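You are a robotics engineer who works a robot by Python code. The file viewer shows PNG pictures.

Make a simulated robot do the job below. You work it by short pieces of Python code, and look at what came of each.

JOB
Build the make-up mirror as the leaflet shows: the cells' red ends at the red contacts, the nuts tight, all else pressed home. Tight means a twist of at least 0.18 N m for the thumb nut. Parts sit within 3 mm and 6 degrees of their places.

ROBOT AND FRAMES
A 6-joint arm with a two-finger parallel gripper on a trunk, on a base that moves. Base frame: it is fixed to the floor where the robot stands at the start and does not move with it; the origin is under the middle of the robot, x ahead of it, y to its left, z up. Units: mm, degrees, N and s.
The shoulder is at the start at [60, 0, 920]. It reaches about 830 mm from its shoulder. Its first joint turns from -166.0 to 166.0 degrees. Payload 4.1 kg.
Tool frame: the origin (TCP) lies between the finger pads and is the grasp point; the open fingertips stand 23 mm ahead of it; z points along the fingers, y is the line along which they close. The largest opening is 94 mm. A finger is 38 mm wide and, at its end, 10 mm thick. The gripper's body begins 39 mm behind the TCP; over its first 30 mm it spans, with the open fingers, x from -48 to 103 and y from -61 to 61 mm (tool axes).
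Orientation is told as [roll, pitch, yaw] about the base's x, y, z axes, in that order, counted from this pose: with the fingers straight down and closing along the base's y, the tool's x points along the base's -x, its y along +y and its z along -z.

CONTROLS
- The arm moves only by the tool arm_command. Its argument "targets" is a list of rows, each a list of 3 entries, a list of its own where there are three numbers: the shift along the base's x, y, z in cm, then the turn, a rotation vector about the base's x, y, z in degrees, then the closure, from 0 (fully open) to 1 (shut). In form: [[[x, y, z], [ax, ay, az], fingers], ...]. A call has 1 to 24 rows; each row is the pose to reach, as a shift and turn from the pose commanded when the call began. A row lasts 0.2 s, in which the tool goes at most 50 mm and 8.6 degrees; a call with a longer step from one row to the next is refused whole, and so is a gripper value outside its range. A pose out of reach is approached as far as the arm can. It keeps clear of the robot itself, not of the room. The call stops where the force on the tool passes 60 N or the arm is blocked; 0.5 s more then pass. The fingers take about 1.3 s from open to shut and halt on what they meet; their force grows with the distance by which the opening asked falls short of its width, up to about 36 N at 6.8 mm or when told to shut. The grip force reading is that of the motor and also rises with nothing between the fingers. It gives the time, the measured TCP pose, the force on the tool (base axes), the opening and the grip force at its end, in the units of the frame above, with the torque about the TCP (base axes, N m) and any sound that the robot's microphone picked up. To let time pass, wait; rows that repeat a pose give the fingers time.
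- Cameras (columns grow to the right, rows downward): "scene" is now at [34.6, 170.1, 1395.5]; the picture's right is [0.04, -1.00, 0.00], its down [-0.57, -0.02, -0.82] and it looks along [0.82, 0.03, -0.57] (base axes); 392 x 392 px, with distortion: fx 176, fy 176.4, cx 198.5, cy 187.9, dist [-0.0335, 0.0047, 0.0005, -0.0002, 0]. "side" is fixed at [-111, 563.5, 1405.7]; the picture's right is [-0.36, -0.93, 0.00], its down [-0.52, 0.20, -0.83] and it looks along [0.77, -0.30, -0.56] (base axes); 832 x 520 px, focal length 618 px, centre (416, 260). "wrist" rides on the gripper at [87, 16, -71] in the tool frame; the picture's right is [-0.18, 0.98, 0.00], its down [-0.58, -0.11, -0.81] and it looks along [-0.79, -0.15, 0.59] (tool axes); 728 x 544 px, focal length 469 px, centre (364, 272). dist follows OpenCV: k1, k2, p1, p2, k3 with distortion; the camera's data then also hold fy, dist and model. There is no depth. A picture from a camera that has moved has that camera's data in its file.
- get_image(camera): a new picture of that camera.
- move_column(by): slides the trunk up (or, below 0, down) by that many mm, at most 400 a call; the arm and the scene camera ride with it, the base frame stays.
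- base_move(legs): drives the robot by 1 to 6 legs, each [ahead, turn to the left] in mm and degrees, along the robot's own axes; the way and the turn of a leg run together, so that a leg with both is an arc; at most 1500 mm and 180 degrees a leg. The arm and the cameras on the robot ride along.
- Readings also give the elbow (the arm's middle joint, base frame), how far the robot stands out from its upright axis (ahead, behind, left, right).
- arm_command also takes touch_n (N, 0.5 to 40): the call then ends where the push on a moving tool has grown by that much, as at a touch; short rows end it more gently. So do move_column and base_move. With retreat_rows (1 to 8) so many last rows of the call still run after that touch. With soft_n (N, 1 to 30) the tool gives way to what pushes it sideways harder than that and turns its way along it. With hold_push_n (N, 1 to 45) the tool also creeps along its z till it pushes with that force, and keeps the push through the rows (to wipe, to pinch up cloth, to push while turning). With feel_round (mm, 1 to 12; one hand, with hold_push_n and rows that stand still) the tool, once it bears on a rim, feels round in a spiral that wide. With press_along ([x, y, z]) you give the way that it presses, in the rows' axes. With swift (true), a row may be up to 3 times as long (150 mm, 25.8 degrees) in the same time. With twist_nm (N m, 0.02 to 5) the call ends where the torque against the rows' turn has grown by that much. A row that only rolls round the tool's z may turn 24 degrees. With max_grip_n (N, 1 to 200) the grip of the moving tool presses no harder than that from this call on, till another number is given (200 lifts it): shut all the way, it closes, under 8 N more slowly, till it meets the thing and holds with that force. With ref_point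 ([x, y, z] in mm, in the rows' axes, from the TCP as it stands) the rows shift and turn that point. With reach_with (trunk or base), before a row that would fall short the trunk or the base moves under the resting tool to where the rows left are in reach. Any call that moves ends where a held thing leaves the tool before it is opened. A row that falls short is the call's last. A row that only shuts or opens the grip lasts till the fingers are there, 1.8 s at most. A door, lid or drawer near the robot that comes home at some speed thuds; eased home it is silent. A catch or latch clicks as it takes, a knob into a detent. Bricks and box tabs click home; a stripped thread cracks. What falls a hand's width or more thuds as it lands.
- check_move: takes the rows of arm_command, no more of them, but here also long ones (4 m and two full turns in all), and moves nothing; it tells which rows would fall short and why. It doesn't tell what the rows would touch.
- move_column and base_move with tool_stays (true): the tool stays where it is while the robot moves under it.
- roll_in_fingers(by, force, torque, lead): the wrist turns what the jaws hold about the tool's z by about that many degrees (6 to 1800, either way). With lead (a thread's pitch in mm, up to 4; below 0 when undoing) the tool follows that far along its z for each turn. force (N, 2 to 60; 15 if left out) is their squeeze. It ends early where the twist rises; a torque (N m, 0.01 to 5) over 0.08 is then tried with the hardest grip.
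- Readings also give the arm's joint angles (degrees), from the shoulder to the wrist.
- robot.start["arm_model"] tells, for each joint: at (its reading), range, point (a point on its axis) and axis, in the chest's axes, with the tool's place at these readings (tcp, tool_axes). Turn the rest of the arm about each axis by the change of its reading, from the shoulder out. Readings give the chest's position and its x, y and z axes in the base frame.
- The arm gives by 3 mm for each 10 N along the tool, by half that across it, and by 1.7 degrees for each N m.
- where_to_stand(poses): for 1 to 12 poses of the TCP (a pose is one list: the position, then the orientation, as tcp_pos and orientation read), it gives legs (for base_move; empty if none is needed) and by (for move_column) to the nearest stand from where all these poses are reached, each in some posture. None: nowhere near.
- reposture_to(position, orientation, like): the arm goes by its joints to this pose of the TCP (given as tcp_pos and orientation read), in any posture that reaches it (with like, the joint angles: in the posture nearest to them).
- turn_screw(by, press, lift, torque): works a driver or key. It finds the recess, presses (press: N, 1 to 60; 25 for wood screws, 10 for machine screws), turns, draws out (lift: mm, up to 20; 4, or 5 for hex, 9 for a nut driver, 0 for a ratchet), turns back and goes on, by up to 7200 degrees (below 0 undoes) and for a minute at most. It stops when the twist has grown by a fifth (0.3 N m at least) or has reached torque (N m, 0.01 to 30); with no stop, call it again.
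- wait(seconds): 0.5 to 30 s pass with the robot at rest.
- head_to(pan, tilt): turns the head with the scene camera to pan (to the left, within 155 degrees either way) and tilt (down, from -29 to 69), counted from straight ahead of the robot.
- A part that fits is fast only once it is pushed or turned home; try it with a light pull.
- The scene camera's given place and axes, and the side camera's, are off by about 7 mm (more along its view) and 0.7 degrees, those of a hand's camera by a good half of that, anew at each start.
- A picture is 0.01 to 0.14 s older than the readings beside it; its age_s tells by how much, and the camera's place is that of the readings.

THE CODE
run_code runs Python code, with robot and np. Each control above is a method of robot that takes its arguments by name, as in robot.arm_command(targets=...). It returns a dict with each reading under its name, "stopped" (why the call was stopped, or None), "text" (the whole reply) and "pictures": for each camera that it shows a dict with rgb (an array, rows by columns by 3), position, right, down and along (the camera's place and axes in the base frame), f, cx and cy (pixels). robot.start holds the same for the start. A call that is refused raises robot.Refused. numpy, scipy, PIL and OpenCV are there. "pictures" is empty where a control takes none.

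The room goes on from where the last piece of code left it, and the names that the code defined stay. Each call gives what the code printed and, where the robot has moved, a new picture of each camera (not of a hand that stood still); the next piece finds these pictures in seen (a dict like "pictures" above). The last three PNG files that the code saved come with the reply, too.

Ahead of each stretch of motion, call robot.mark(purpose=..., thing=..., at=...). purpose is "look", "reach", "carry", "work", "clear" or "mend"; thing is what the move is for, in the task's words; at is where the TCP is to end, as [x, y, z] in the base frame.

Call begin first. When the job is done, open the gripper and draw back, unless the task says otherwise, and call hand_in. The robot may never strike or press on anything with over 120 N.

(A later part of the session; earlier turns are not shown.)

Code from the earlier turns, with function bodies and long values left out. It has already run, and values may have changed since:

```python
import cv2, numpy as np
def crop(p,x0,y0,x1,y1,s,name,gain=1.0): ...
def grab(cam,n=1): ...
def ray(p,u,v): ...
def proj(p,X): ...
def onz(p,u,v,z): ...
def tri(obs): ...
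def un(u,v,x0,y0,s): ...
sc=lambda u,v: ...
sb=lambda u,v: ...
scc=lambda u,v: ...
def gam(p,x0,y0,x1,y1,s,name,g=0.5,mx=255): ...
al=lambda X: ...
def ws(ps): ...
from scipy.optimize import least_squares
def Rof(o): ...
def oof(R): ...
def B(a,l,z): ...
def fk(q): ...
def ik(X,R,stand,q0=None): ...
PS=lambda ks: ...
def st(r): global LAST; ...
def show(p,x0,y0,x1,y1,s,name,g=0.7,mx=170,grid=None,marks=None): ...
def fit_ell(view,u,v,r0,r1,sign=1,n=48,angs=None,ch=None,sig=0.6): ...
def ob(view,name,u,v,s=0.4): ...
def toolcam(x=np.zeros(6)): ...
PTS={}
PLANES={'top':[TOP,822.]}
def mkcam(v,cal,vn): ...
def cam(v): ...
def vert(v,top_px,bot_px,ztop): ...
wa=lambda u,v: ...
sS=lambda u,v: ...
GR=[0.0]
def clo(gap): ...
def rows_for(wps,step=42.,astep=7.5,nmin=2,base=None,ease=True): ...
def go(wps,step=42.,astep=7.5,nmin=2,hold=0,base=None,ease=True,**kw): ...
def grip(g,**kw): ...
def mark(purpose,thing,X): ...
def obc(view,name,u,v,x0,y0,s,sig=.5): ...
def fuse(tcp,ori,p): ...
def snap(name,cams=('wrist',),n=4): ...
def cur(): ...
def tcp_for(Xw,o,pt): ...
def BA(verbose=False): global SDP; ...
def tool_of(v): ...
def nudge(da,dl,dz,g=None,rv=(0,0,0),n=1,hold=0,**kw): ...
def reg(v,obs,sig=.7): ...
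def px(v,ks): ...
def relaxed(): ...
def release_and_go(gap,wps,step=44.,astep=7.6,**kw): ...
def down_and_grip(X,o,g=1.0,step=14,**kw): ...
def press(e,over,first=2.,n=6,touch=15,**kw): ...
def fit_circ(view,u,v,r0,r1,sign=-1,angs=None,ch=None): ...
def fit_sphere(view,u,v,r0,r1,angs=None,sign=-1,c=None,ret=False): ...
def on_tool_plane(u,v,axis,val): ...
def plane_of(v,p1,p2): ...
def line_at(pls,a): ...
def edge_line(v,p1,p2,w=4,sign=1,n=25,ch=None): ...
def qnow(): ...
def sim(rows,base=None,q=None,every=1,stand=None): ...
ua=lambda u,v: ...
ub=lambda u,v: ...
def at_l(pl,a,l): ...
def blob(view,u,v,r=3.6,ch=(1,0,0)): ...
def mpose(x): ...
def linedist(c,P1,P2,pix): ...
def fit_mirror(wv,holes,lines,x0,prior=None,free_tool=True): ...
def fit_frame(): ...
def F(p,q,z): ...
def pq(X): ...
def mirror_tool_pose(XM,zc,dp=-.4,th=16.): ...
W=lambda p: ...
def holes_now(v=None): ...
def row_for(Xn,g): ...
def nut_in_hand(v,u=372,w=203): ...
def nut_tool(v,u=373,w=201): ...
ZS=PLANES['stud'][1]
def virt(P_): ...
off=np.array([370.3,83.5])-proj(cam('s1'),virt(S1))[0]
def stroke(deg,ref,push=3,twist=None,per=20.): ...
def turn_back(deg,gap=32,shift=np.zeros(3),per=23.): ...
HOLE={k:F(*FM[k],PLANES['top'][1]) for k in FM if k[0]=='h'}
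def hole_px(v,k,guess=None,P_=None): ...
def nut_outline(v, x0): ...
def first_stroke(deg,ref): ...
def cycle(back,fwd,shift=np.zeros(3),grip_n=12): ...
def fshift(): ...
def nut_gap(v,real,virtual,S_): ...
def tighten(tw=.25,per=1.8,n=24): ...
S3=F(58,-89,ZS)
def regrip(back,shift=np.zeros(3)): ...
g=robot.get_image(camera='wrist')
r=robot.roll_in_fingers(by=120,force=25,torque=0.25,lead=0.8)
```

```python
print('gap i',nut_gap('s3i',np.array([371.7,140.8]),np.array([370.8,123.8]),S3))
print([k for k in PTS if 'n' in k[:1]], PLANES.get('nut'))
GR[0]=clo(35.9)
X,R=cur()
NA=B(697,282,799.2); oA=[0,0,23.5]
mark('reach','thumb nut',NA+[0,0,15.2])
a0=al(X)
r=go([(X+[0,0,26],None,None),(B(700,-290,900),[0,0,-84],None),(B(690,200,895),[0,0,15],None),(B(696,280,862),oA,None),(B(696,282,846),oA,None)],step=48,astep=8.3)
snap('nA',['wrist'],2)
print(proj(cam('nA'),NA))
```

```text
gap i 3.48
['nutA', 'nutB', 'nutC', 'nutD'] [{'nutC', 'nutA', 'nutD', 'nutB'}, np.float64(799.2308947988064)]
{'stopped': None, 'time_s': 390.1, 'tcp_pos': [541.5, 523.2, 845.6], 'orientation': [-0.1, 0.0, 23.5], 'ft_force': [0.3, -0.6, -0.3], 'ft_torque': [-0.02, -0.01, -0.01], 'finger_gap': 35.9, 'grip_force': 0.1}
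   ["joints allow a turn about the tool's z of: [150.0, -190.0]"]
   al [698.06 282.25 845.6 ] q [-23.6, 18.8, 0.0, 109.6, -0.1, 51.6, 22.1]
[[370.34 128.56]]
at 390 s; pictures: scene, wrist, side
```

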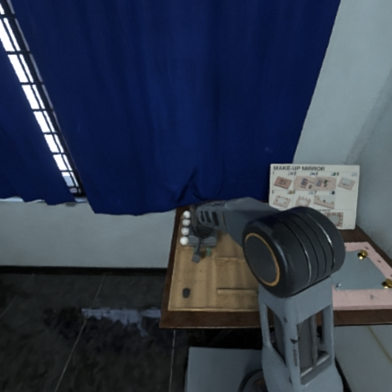

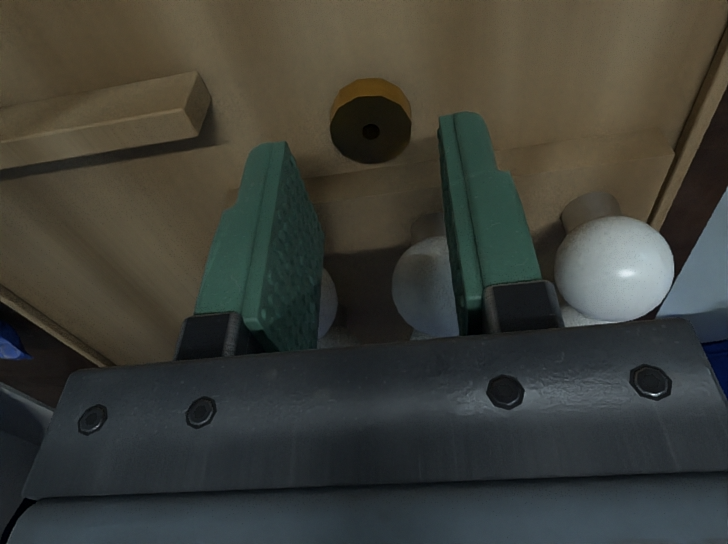

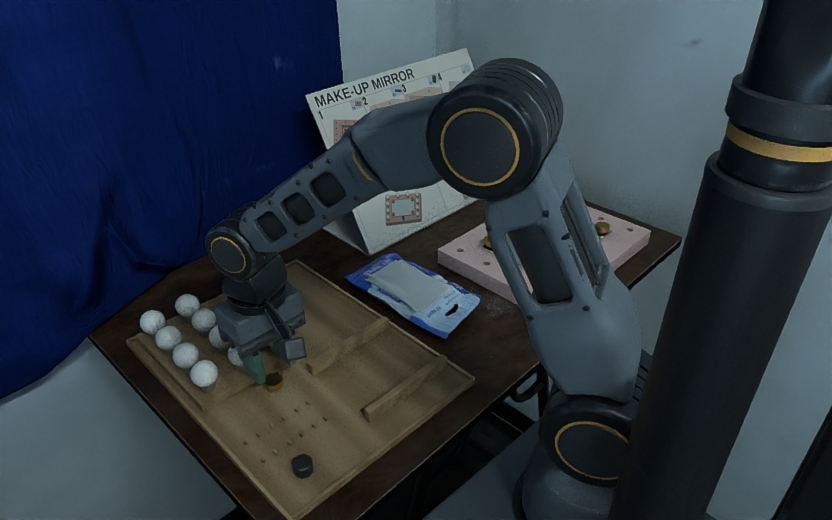

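```python
c_,ax,E=fit_ell('nA',370.5,131,4,14); X,R=tool_of('nA'); P_=onz(cam('nA'),*c_,PLANES['nut'][1])
print(c_,ax,'nut',al(P_),'tool',al(X),'in tool',R.T@(P_-X), 'PTS',al(PTS['nutA']))
show('nA',310,60,440,180,7,'a.png',g=.6)
# keep bulb observations for later
show('nA',540,170,690,340,5,'b.png',g=.7)
```

```text
[370.46 131.34] (15.781710624694824, 17.70530891418457) nut [697.98 281.89 799.23] tool [697.23 282.76 846.4 ] in tool [-0.74 -0.84 47.17] PTS [696.92 282.19 799.23]
at 390 s; pictures: a.png, b.png
```

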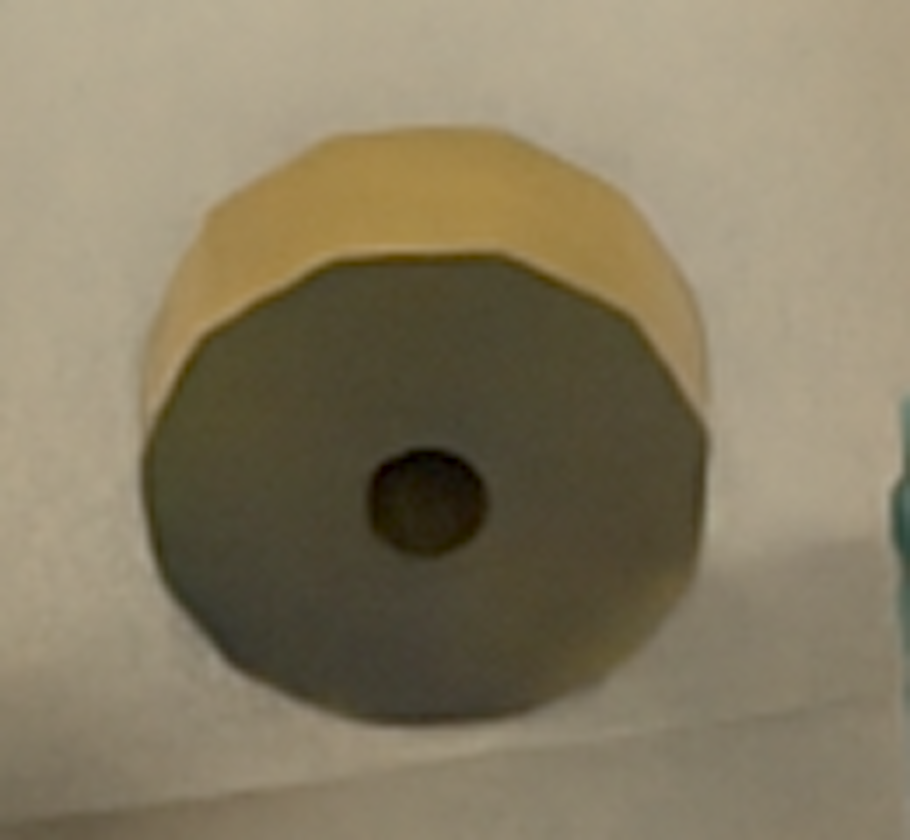

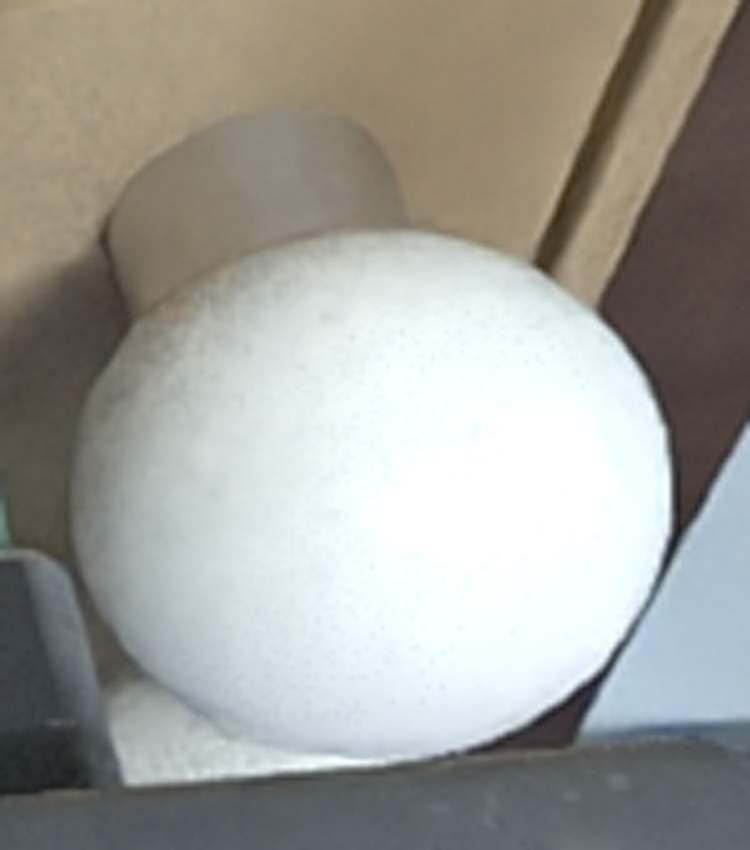

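```python
Xg=np.r_[P_[:2],814.4]
r=down_and_grip(Xg,oA,1.0,step=14,max_grip_n=200)
snap('gA',['wrist'],2); nt=nut_tool('gA'); show('gA',300,120,450,260,6,'a.png',g=.6)
```

```text
{'stopped': None, 'time_s': 391.8, 'tcp_pos': [541.9, 523.5, 813.3], 'orientation': [-0.1, 0.0, 23.5], 'ft_force': [-0.7, -0.1, 0.1], 'ft_torque': [-0.02, 0.02, 0.02], 'finger_gap': 22.7, 'grip_force': 36.0}
   ['mean force: [0.27, -0.21, 0.18]', "joints allow a turn about the tool's z of: [150.0, -190.0]"]
   al [698.55 282.38 813.3 ] q [-23.4, 22.3, 0.0, 110.9, -0.1, 46.8, 21.9]
hole [373.34 204.36] nut top in tool [ 0.62 -0.02 14.78]
at 392 s; pictures: scene, wrist, side, a.png
```

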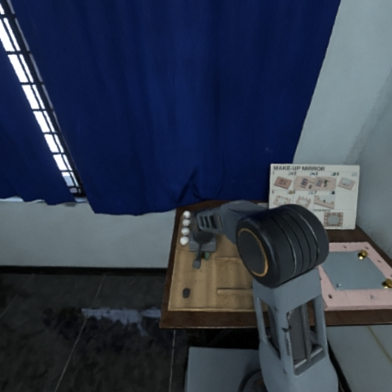

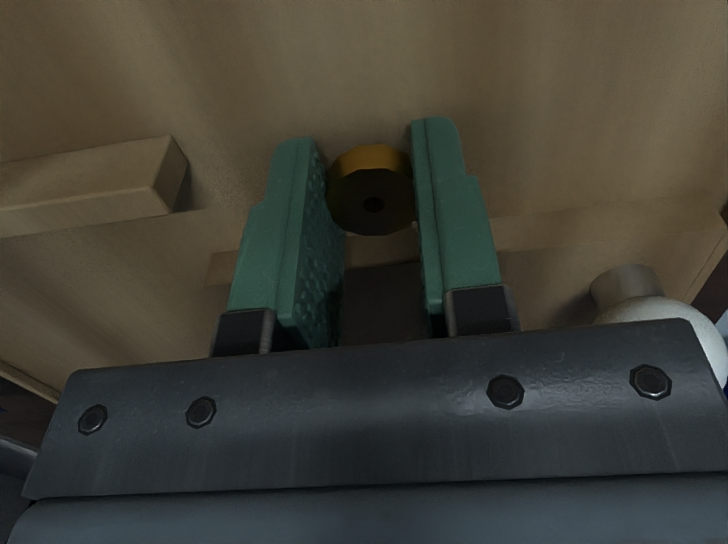

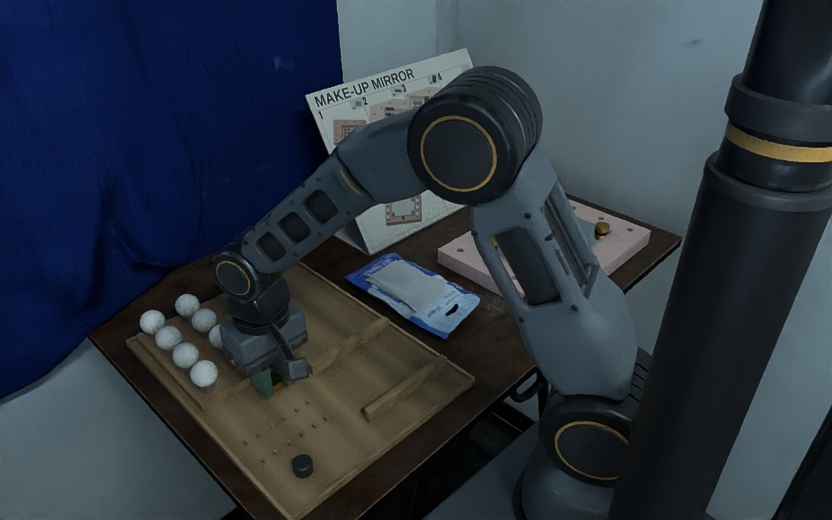

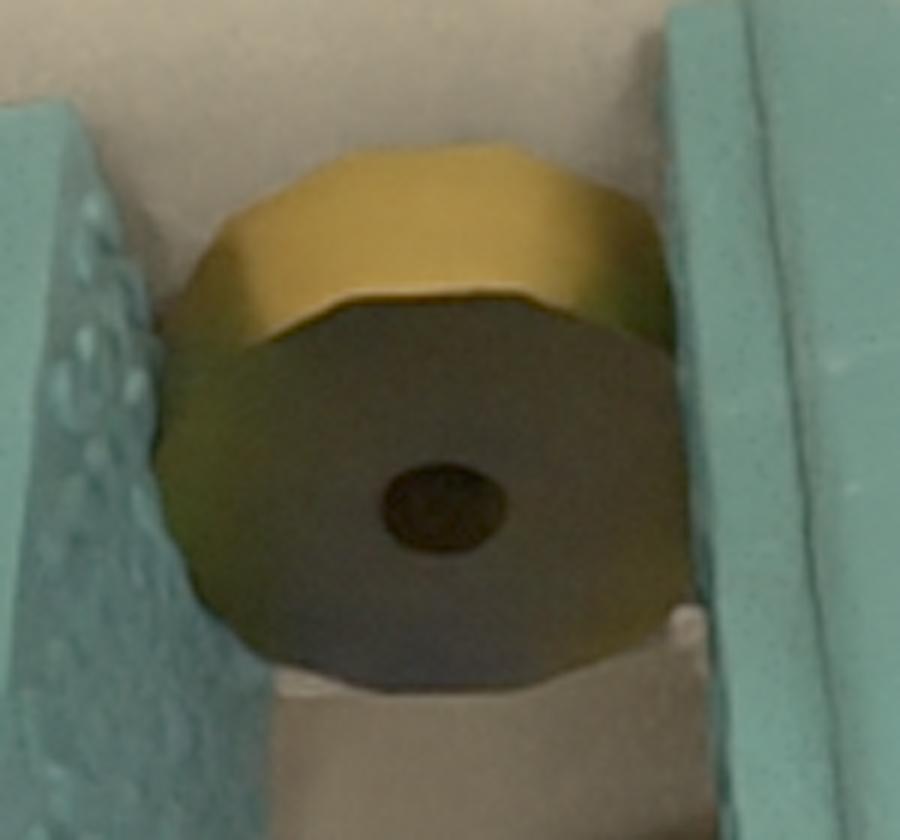

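```python
NT=np.array([0.4,0,15.0]); NB=NT+[0,0,10]
S4=F(-58,89,ZS); o4=[0,0,135]
Xh=tcp_for(S4+[0,0,9],o4,NB); print(al(S4),al(Xh))
X,R=cur()
mark('carry','thumb nut',Xh-[0,0,13])
wps=[(X+[0,0,30],None,None),(B(685,262,878),[0,0,33],None),(B(600,-140,885),[0,0,126],None),(Xh+[0,0,12],o4,None),(Xh,o4,None)]
rows=rows_for(wps,46,8.2); print(len(rows)); print(robot.check_move(targets=rows)['text'])
r=go(wps,step=46,astep=8.2)
snap('s4',['wrist'],3); show('s4',270,50,480,300,4,'a.png')
print([ (k,proj(cam('s4'),HOLE[k])[0].round(1)) for k in HOLE if 0<proj(cam('s4'),HOLE[k])[0][0]<728 and 0<proj(cam('s4'),HOLE[k])[0][1]<400], proj(cam('s4'),virt(S4)))
```

```text
[ 586.89 -175.81  825.25] [ 586.73 -175.44  859.25]
17
every row is in reach
{'stopped': None, 'time_s': 395.7, 'tcp_pos': [608.7, 55.9, 859.0], 'orientation': [0.2, 0.1, 135.4], 'ft_force': [0.1, -0.9, 0.6], 'ft_torque': [-0.04, -0.02, 0.04], 'finger_gap': 22.5, 'grip_force': 35.6}
   ["joints allow a turn about the tool's z of: [330.0, -10.0]"]
   al [ 585.32 -176.19  859.  ] q [46.4, 14.3, 0.0, 113.5, -0.2, 52.2, -159.7]
[('hL1', array([424.6, 235.7])), ('hL2', array([269.5, 217.7])), ('hL3', array([ 99.2, 197.9]))] [[364.31 113.62]]
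at 396 s; pictures: scene, wrist, side, a.png
```

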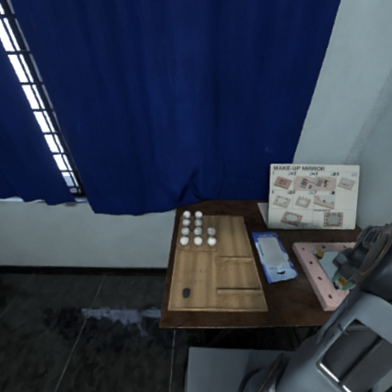

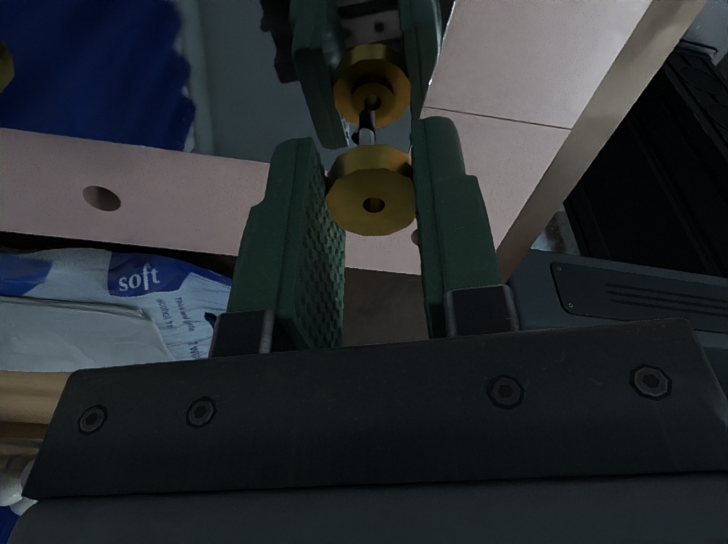

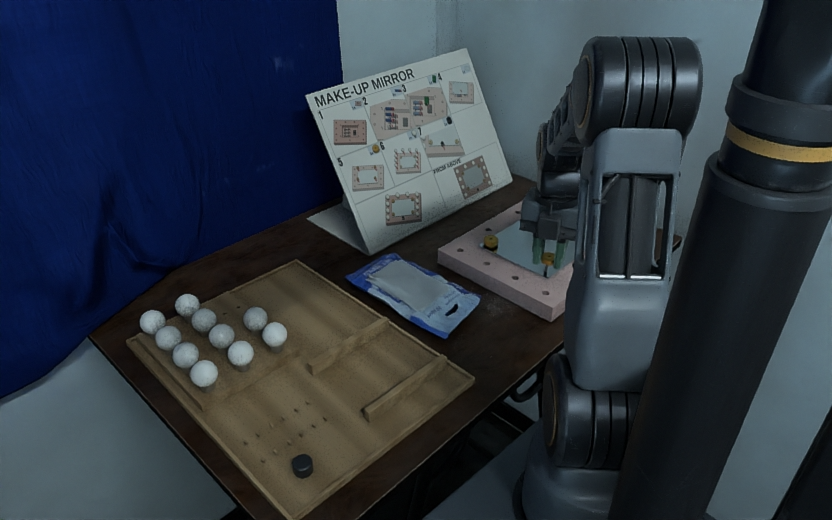

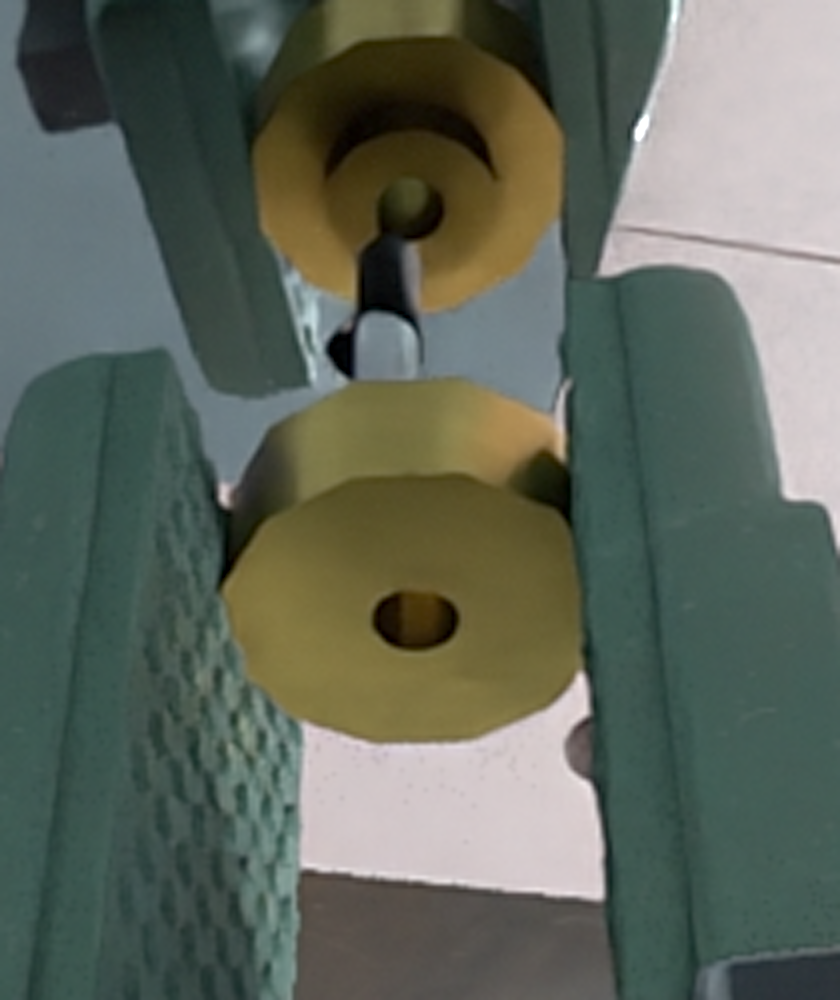

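```python
reg('s4',[(HOLE[k],hole_px('s4',k)) for k in('hL3',)]+[(virt(S4),np.array([367.1,108.4])-off*1.06)],.6)
def nut_axis(v,top,bore):
    c=cam(v); s=least_squares(lambda x:np.r_[proj(c,x)[0]-top,proj(c,virt(x-[0,0,13.6]))[0]-bore],S4+[0,0,19]); return s.x,s.fun
for v,top,bore,S_ in(('s3',(374,206),(373,100.5),S3),('s4',(373.6,204.9),(372.6,101.6),S4)):
    x,res=nut_axis(v,np.array(top),np.array(bore)); X,R=tool_of(v); print(v,'top',x,'res',res.round(2),'in tool',R.T@(x-X),'err',al(S_-x))
X,R=tool_of('s4'); print(al(S4-(X+R@NB)))
show('s4',345,85,400,150,14,'a.png',g=.7); show('s3',345,85,400,150,14,'b.png',g=.7)
```

```text
hole hL3 [101.45 198.51] dia 12.43 inl 40 off [-0.73 -0.12]
reg s4 [ 0.73  0.18 -0.1   0.   -0.01  0.  ] res [[-0.0, 0.1], [-0.2, -0.2]]
s3 top [788.63 -57.26 845.17] res [-0.05  0.    0.06 -0.  ] in tool [ 0.17  0.07 14.6 ] err [  0.81   0.58 -19.92]
s4 top [608.98  55.17 844.51] res [ 0.34 -0.01 -0.42  0.01] in tool [ 0.88  0.18 14.3 ] err [  1.58   1.17 -19.26]
[ 1.62  0.68 -8.56]
at 396 s; pictures: a.png, b.png
```

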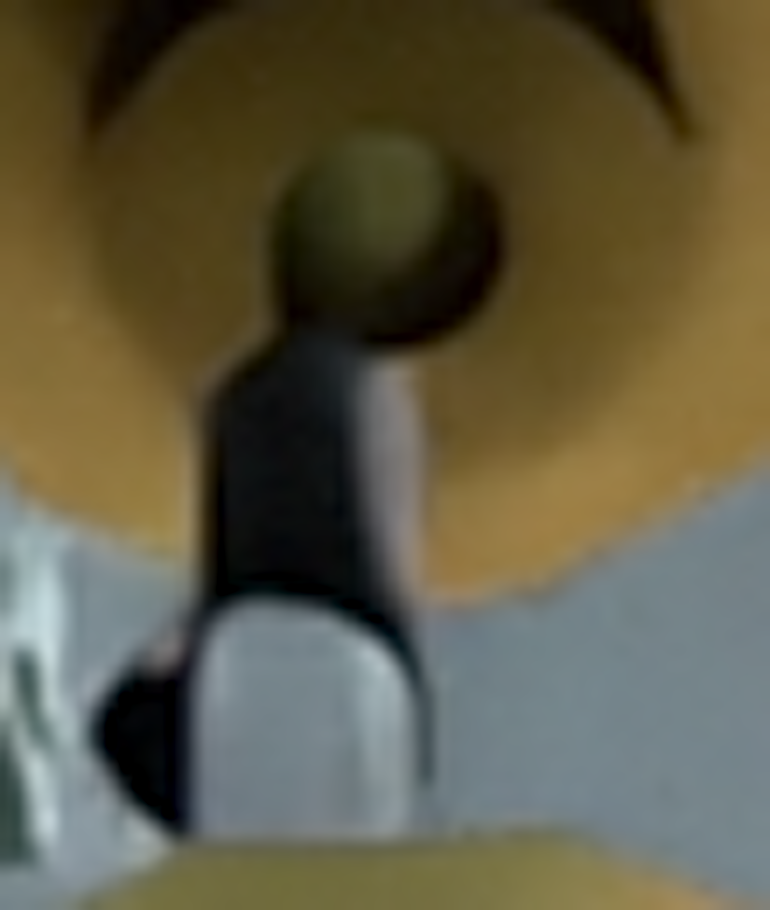

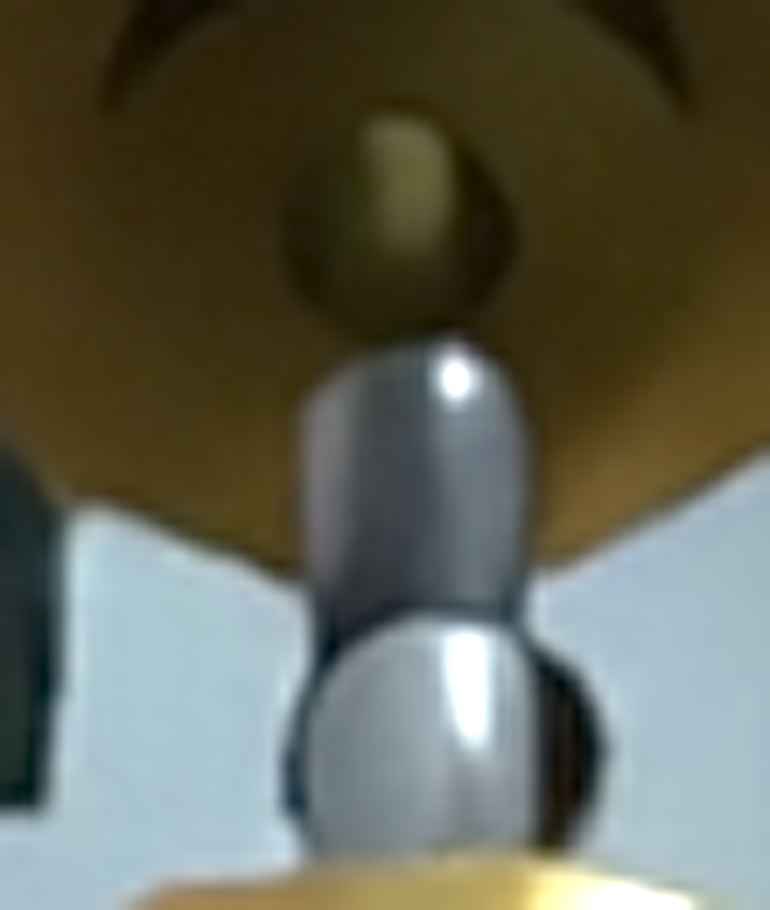

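```python
r=nudge(1.4,.8,-3.8,n=2)
snap('s4b',['wrist'],3); show('s4b',335,85,410,160,12,'a.png',g=.7)
print(proj(cam('s4b'),virt(S4))+off*1.06)
```

```text
{'stopped': None, 'time_s': 396.3, 'tcp_pos': [610.2, 59.2, 856.3], 'orientation': [0.2, 0.0, 135.2], 'ft_force': [-0.2, -0.2, -0.3], 'ft_torque': [-0.01, 0.03, -0.04], 'finger_gap': 22.5, 'grip_force': 36.2}
   ["joints allow a turn about the tool's z of: [330.0, -10.0]"]
   al [ 587.94 -173.7   856.3 ] q [46.1, 14.7, 0.0, 113.6, -0.2, 51.7, -159.3]
[[375.07 108.56]]
at 396 s; pictures: scene, wrist, side, a.png
```

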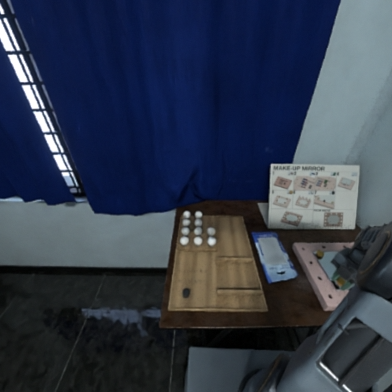

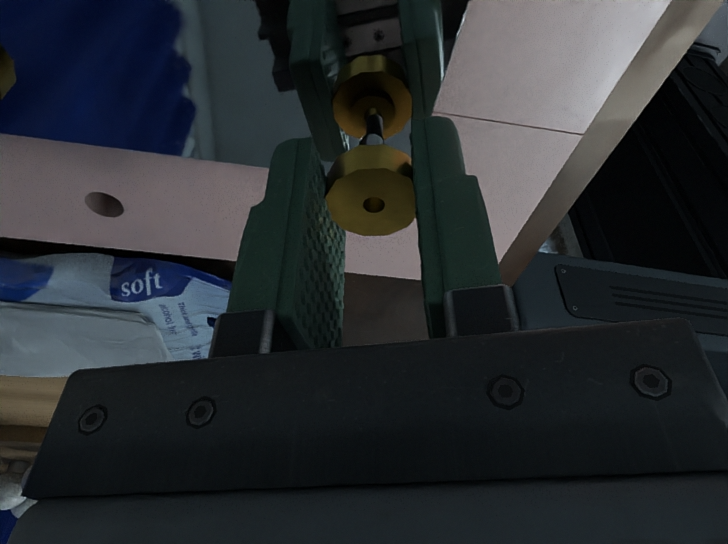

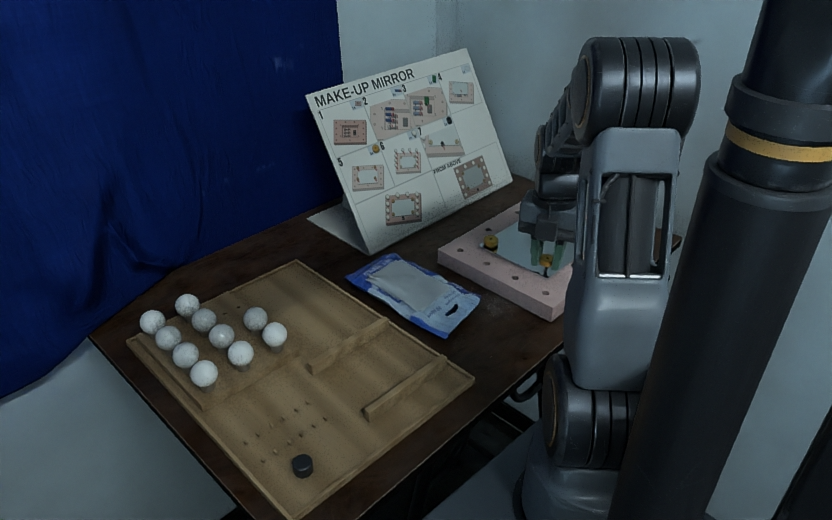

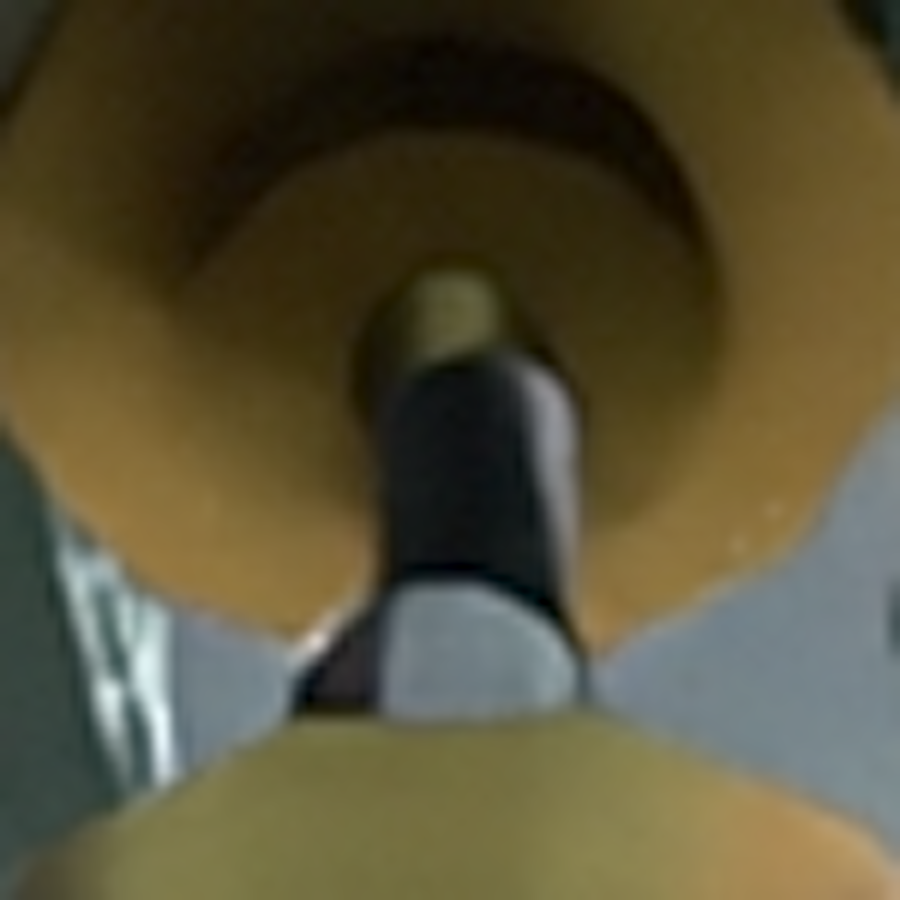

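```python
reg('s4b',[(HOLE[k],hole_px('s4b',k)) for k in('hL3',)]+[(virt(S4),np.array([375.1,114.0])-off*1.06)],.6)
x,res=nut_axis('s4b',np.array((373.6,204.9)),np.array((372.9,115.5))); X,R=tool_of('s4b'); print('top',x,res.round(2),'in tool',R.T@(x-X),'err',al(S4-x),'err tool',R.T@(S4-x))
print(al(S4-(X+R@NB)), R.T@(S4-(X+R@NB)))
```

```text
hole hL3 [104.22 204.52] dia 12.49 inl 40 off [-0.48  1.95]
reg s4b [ 0.6  -0.9  -0.88 -0.   -0.01  0.01] res [[0.1, 0.2], [-0.1, -0.6]]
top [610.6   57.18 840.86] [ 0.39 -0.01 -0.46  0.01] in tool [ 0.86  0.19 14.31] err [ -0.68  -0.09 -15.62] err tool [-0.2   0.62 15.62]
[-0.65 -0.57 -4.93] [0.26 0.81 4.93]
at 396 s; pictures: none, as the robot has not moved
```

```python
r=press(np.array([-.4,-.2,-4.9]),7,first=.6,n=5,touch=4)
X,R=cur(); print('disc bottom',X+R@NB, (X+R@NB)[:2]-S4[:2])
snap('s4c',['wrist'],2); show('s4c',270,80,480,300,4,'a.png')
```

```text
{'stopped': "stopped in row 6: the force on the tool changed by as much as was asked; the commanded pose now lies on the row's line, as far along as the tool got", 'time_s': 398.1, 'tcp_pos': [610.2, 56.6, 846.9], 'orientation': [0.1, 0.0, 135.2], 'ft_force': [0.9, 0.0, 0.4], 'ft_torque': [0.02, 0.02, -0.01], 'finger_gap': 22.5, 'grip_force': 35.3}
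   ["joints allow a turn about the tool's z of: [330.0, -10.0]"]
   al [ 586.97 -176.11  846.9 ] q [46.2, 15.7, 0.0, 114.1, -0.2, 50.2, -159.4]
disc bottom [609.62  56.71 821.71] [-0.38 -0.13]
at 398 s; pictures: scene, wrist, side, a.png
```

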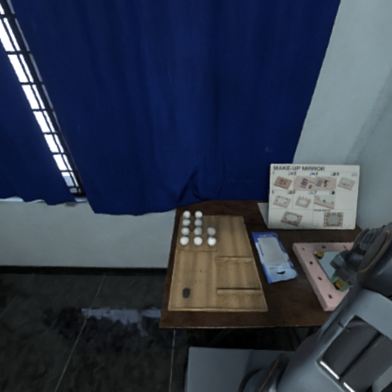

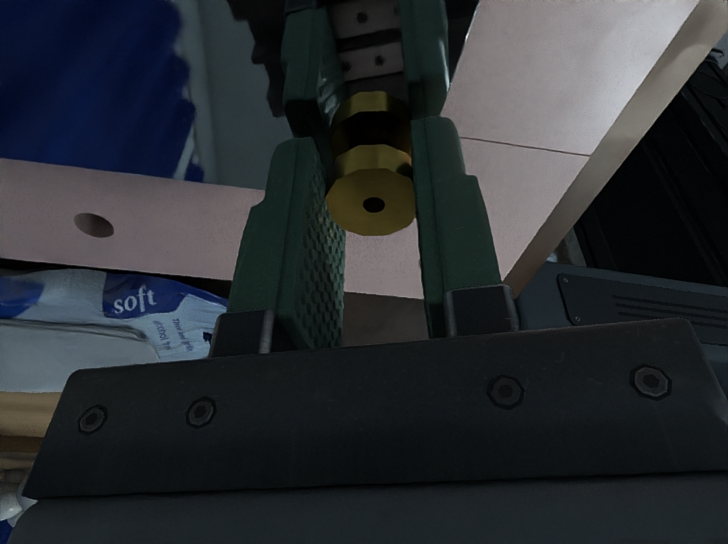

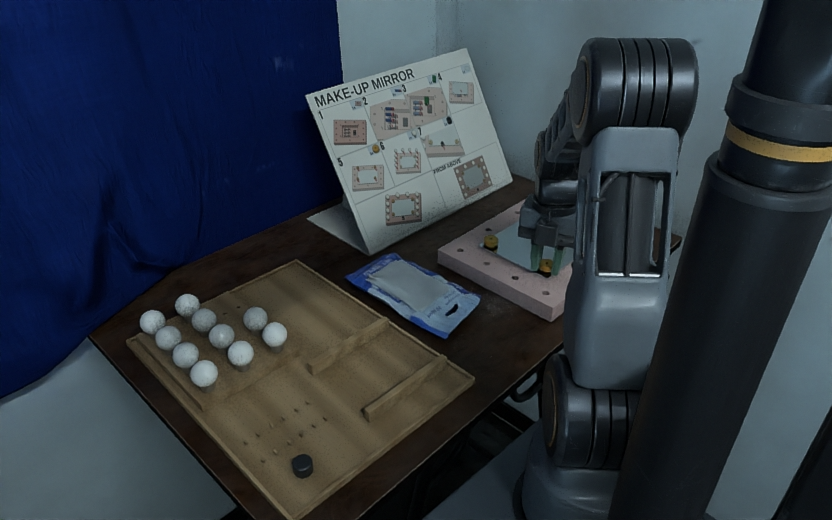

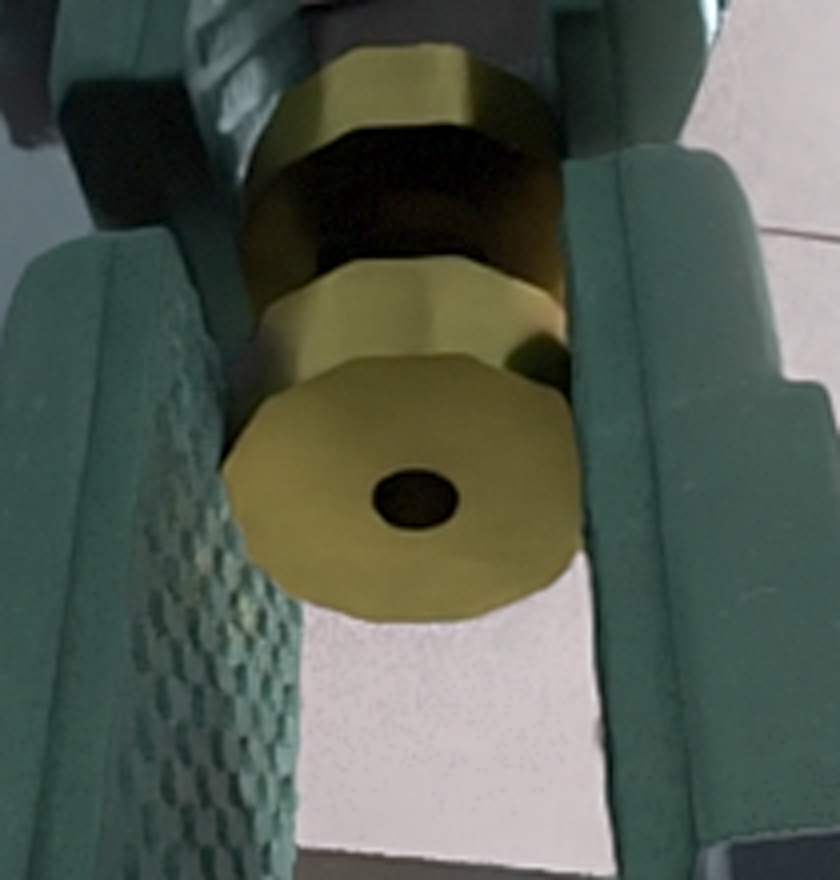

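```python
mark('work','thumb nut',S4+[0,0,19])
def back_grip(back,shift=np.zeros(3),grip_n=12):
    s=(np.array(shift)/10).tolist(); g=clo(31); nb=int(np.ceil((back-8)/23.5))
    rows=[[[0,0,0],[0,0,0],g],[s,[0,0,8],g]]+[[s,[0,0,8+(back-8)*(i+1)/nb],g] for i in range(nb)]+[[s,[0,0,back],1.]]
    r=robot.arm_command(targets=rows,max_grip_n=grip_n); GR[0]=1.; st(r); return r
def fwd(deg,tw=.2,per=23.5,dz=0.):
    n=int(np.ceil(deg/per)); rows=[[[0,0,-dz/10*(i+1)/n],[0,0,-deg*(i+1)/n],1.] for i in range(n)]
    r=robot.arm_command(targets=rows,twist_nm=tw); st(r); return r
r=first_stroke(320,NB)
if not r['stopped']:
    X,R=cur(); print('disc bottom',X+R@NB)
    sh=R@np.array([NT[0],0,0])
    for i in range(3):
        r=back_grip(320,sh)
        if r['stopped']: break
        r=fwd(320,.2,dz=.6)
        if r['stopped'] or abs(r['ft_torque'][2])>.09: print('stop',i); break
        sh=fshift()
snap('s4d',['wrist'],2); show('s4d',310,100,440,250,6,'a.png',g=.7)
```

```text
{'stopped': None, 'time_s': 401.7, 'tcp_pos': [611.1, 57.9, 844.3], 'orientation': [0.1, -0.1, 174.8], 'ft_force': [-0.5, 0.5, 2.1], 'ft_torque': [0.06, 0.0, 0.05], 'finger_gap': 22.5, 'grip_force': 35.6}
   ["joints allow a turn about the tool's z of: [10.0, -330.0]"]
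   al [ 588.29 -175.24  844.3 ] q [46.3, 15.8, 0.0, 114.2, -0.1, 50.0, 160.9]
disc bottom [609.77  57.46 819.47]
{'stopped': None, 'time_s': 406.6, 'tcp_pos': [610.4, 56.6, 844.2], 'orientation': [0.0, -0.1, 135.0], 'ft_force': [0.7, 0.4, 0.8], 'ft_torque': [0.01, -0.04, -0.02], 'finger_gap': 23.7, 'grip_force': 9.8}
   ["joints allow a turn about the tool's z of: [330.0, -10.0]"]
   al [ 587.16 -176.18  844.2 ] q [46.3, 16.0, 0.0, 114.0, -0.1, 50.1, -159.3]
{'stopped': None, 'time_s': 409.8, 'tcp_pos': [611.8, 56.9, 843.5], 'orientation': [0.3, -0.3, 174.9], 'ft_force': [-0.5, -0.2, 0.0], 'ft_torque': [-0.03, 0.0, 0.02], 'finger_gap': 23.4, 'grip_force': 10.3}
   ["joints allow a turn about the tool's z of: [10.0, -330.0]"]
   al [ 588.57 -176.43  843.5 ] q [46.2, 16.1, 0.0, 114.0, -0.3, 50.0, 161.0]
{'stopped': None, 'time_s': 415.2, 'tcp_pos': [612.0, 56.4, 843.3], 'orientation': [0.2, -0.2, 134.9], 'ft_force': [0.1, -0.4, 0.0], 'ft_torque': [0.01, -0.01, 0.0], 'finger_gap': 23.8, 'grip_force': 9.5}
   ["joints allow a turn about the tool's z of: [330.0, -10.0]"]
   al [ 588.56 -176.97  843.3 ] q [46.3, 16.2, 0.0, 113.9, -0.2, 50.1, -159.2]
{'stopped': None, 'time_s': 418.5, 'tcp_pos': [611.3, 57.2, 842.3], 'orientation': [0.2, -0.1, 174.9], 'ft_force': [0.4, 0.1, 0.2], 'ft_torque': [0.01, 0.01, -0.04], 'finger_gap': 23.2, 'grip_force': 9.9}
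   ["joints allow a turn about the tool's z of: [10.0, -330.0]"]
   al [ 588.21 -175.96  842.3 ] q [46.1, 16.2, 0.0, 114.1, -0.3, 49.7, 161.0]
{'stopped': None, 'time_s': 423.8, 'tcp_pos': [609.9, 57.6, 842.6], 'orientation': [0.3, 0.0, 135.2], 'ft_force': [0.7, 0.4, 1.1], 'ft_torque': [-0.02, 0.03, -0.02], 'finger_gap': 23.4, 'grip_force': 9.2}
   ["joints allow a turn about the tool's z of: [330.0, -10.0]"]
   al [ 587.07 -175.07  842.6 ] q [46.2, 16.2, 0.0, 114.0, -0.3, 50.0, -159.3]
{'stopped': None, 'time_s': 427.2, 'tcp_pos': [610.0, 56.6, 843.4], 'orientation': [0.1, 0.0, 174.8], 'ft_force': [0.2, -1.2, -0.5], 'ft_torque': [0.02, -0.02, 0.08], 'finger_gap': 23.3, 'grip_force': 9.6}
   ["joints allow a turn about the tool's z of: [10.0, -330.0]"]
   al [ 586.78 -176.03  843.4 ] q [46.2, 16.1, 0.0, 114.2, -0.2, 49.6, 161.0]
at 427 s; pictures: scene, wrist, side, a.png
```

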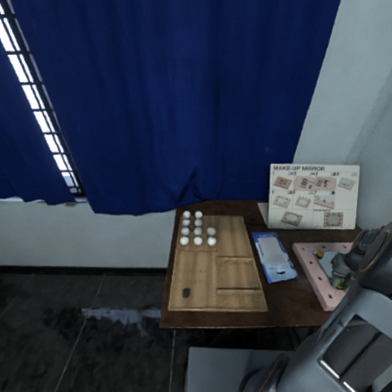

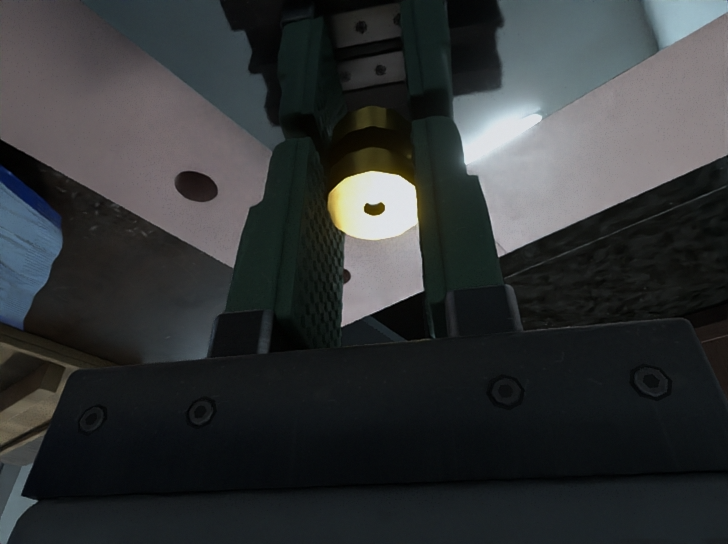

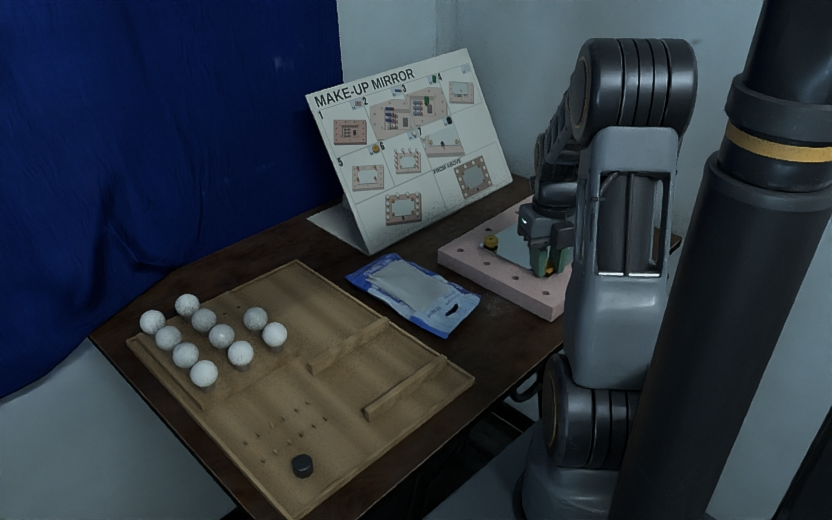

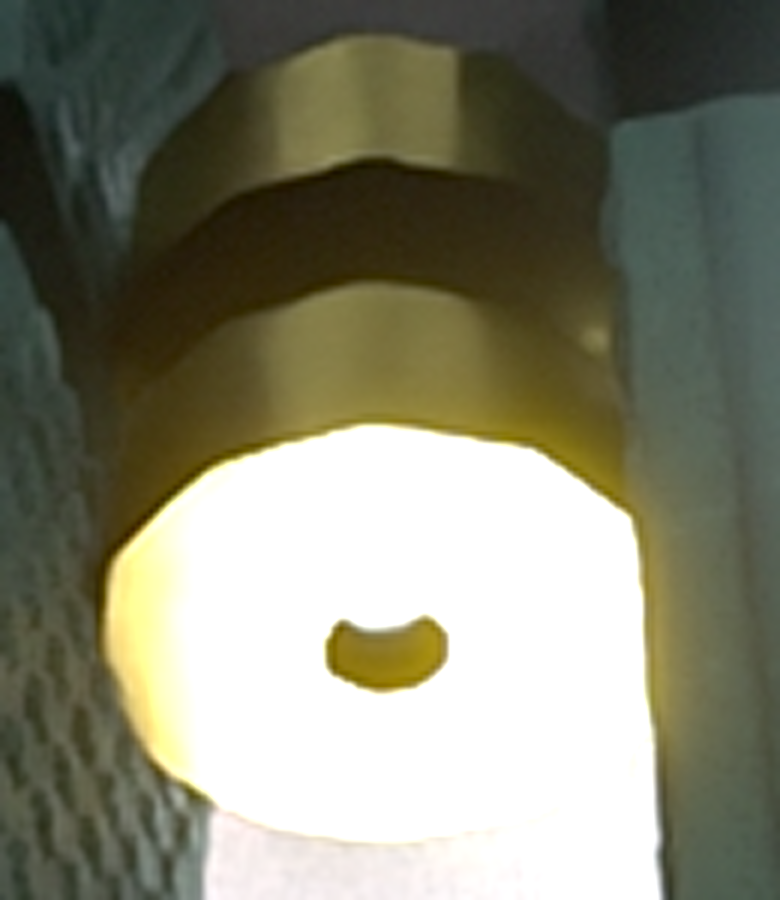

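```python
print('gap',nut_gap('s4d',np.array([372.5,146.8]),np.array([372.5,126.3]),S4))
r=back_grip(320,fshift(),200)
r=fwd(320,.24,per=13.5,dz=.6)
snap('s4e',['wrist'],2); show('s4e',310,100,440,250,6,'a.png',g=.7)
```

```text
gap 4.21
{'stopped': None, 'time_s': 431.7, 'tcp_pos': [609.9, 56.4, 843.2], 'orientation': [0.1, -0.2, 135.2], 'ft_force': [-0.5, -1.1, -0.7], 'ft_torque': [0.02, -0.03, -0.03], 'finger_gap': 22.9, 'grip_force': 36.2}
   ["joints allow a turn about the tool's z of: [330.0, -10.0]"]
   al [ 586.62 -176.18  843.2 ] q [46.2, 16.3, 0.0, 114.0, -0.1, 49.9, -159.5]
{'stopped': 'stopped in row 21: the torque grew by the amount asked; the commanded pose is now the measured one', 'time_s': 437.9, 'tcp_pos': [610.3, 57.1, 840.9], 'orientation': [0.0, -0.1, -128.3], 'ft_force': [-0.1, 0.4, 0.5], 'ft_torque': [0.0, -0.03, -0.14], 'finger_gap': 22.5, 'grip_force': 36.3}
   ["joints allow a turn about the tool's z of: [60.0, -270.0]"]
   al [ 587.25 -175.68  840.9 ] q [46.2, 16.2, 0.0, 114.3, -0.2, 49.5, 104.2]
at 438 s; pictures: scene, wrist, side, a.png
```

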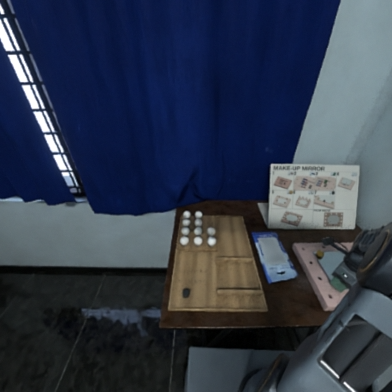

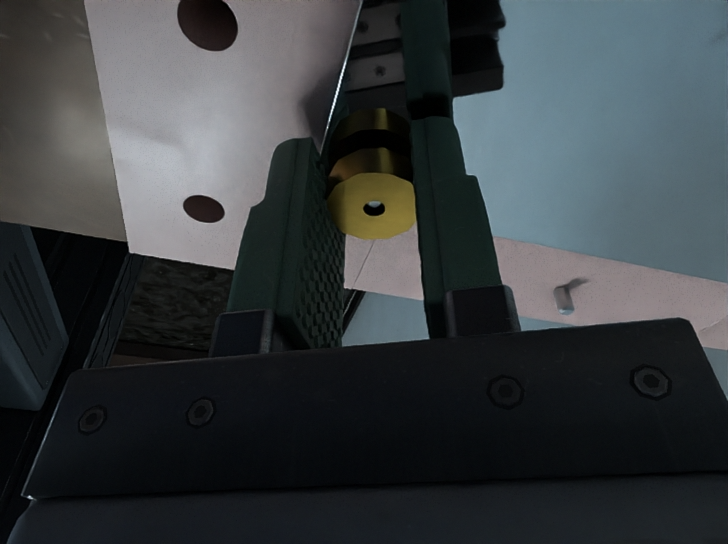

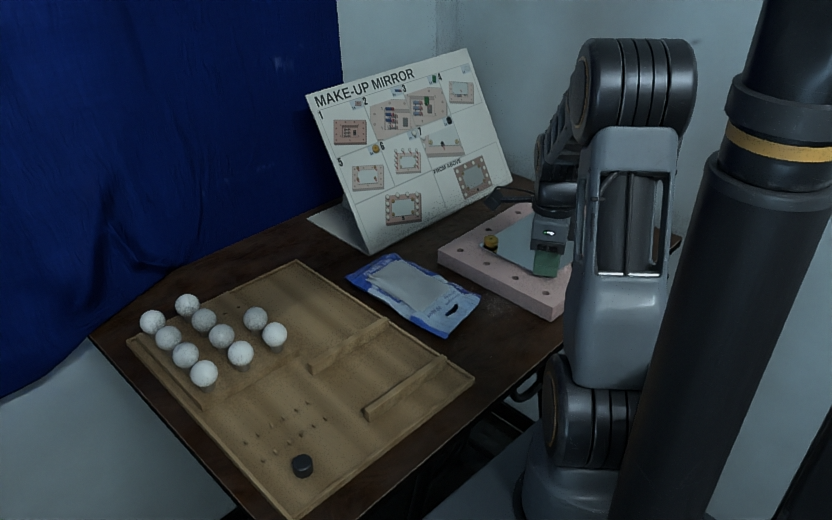

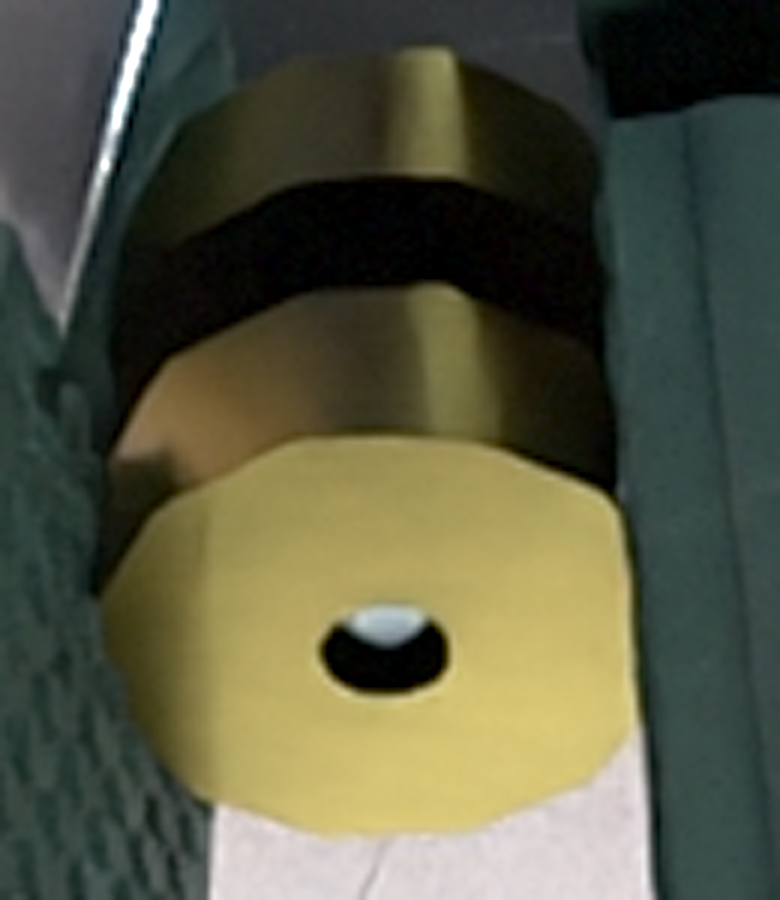

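```python
print('gap',nut_gap('s4e',np.array([373.3,147.3]),np.array([372.5,129.7]),S4))
r=tighten(.42,3,17)
snap('s4f',['wrist'],2); show('s4f',310,100,440,250,6,'a.png',g=.7)
```

```text
gap 3.53
{'stopped': None, 'time_s': 442.4, 'tcp_pos': [610.5, 56.9, 840.9], 'orientation': [0.1, -0.2, -178.4], 'ft_force': [0.2, -0.4, 0.5], 'ft_torque': [-0.01, 0.02, 0.31], 'finger_gap': 22.8, 'grip_force': 35.4}
   ["joints allow a turn about the tool's z of: [10.0, -320.0]"]
   al [ 587.36 -175.94  840.9 ] q [46.2, 16.3, 0.0, 114.1, -0.2, 49.7, 154.2]
at 442 s; pictures: scene, wrist, side, a.png
```

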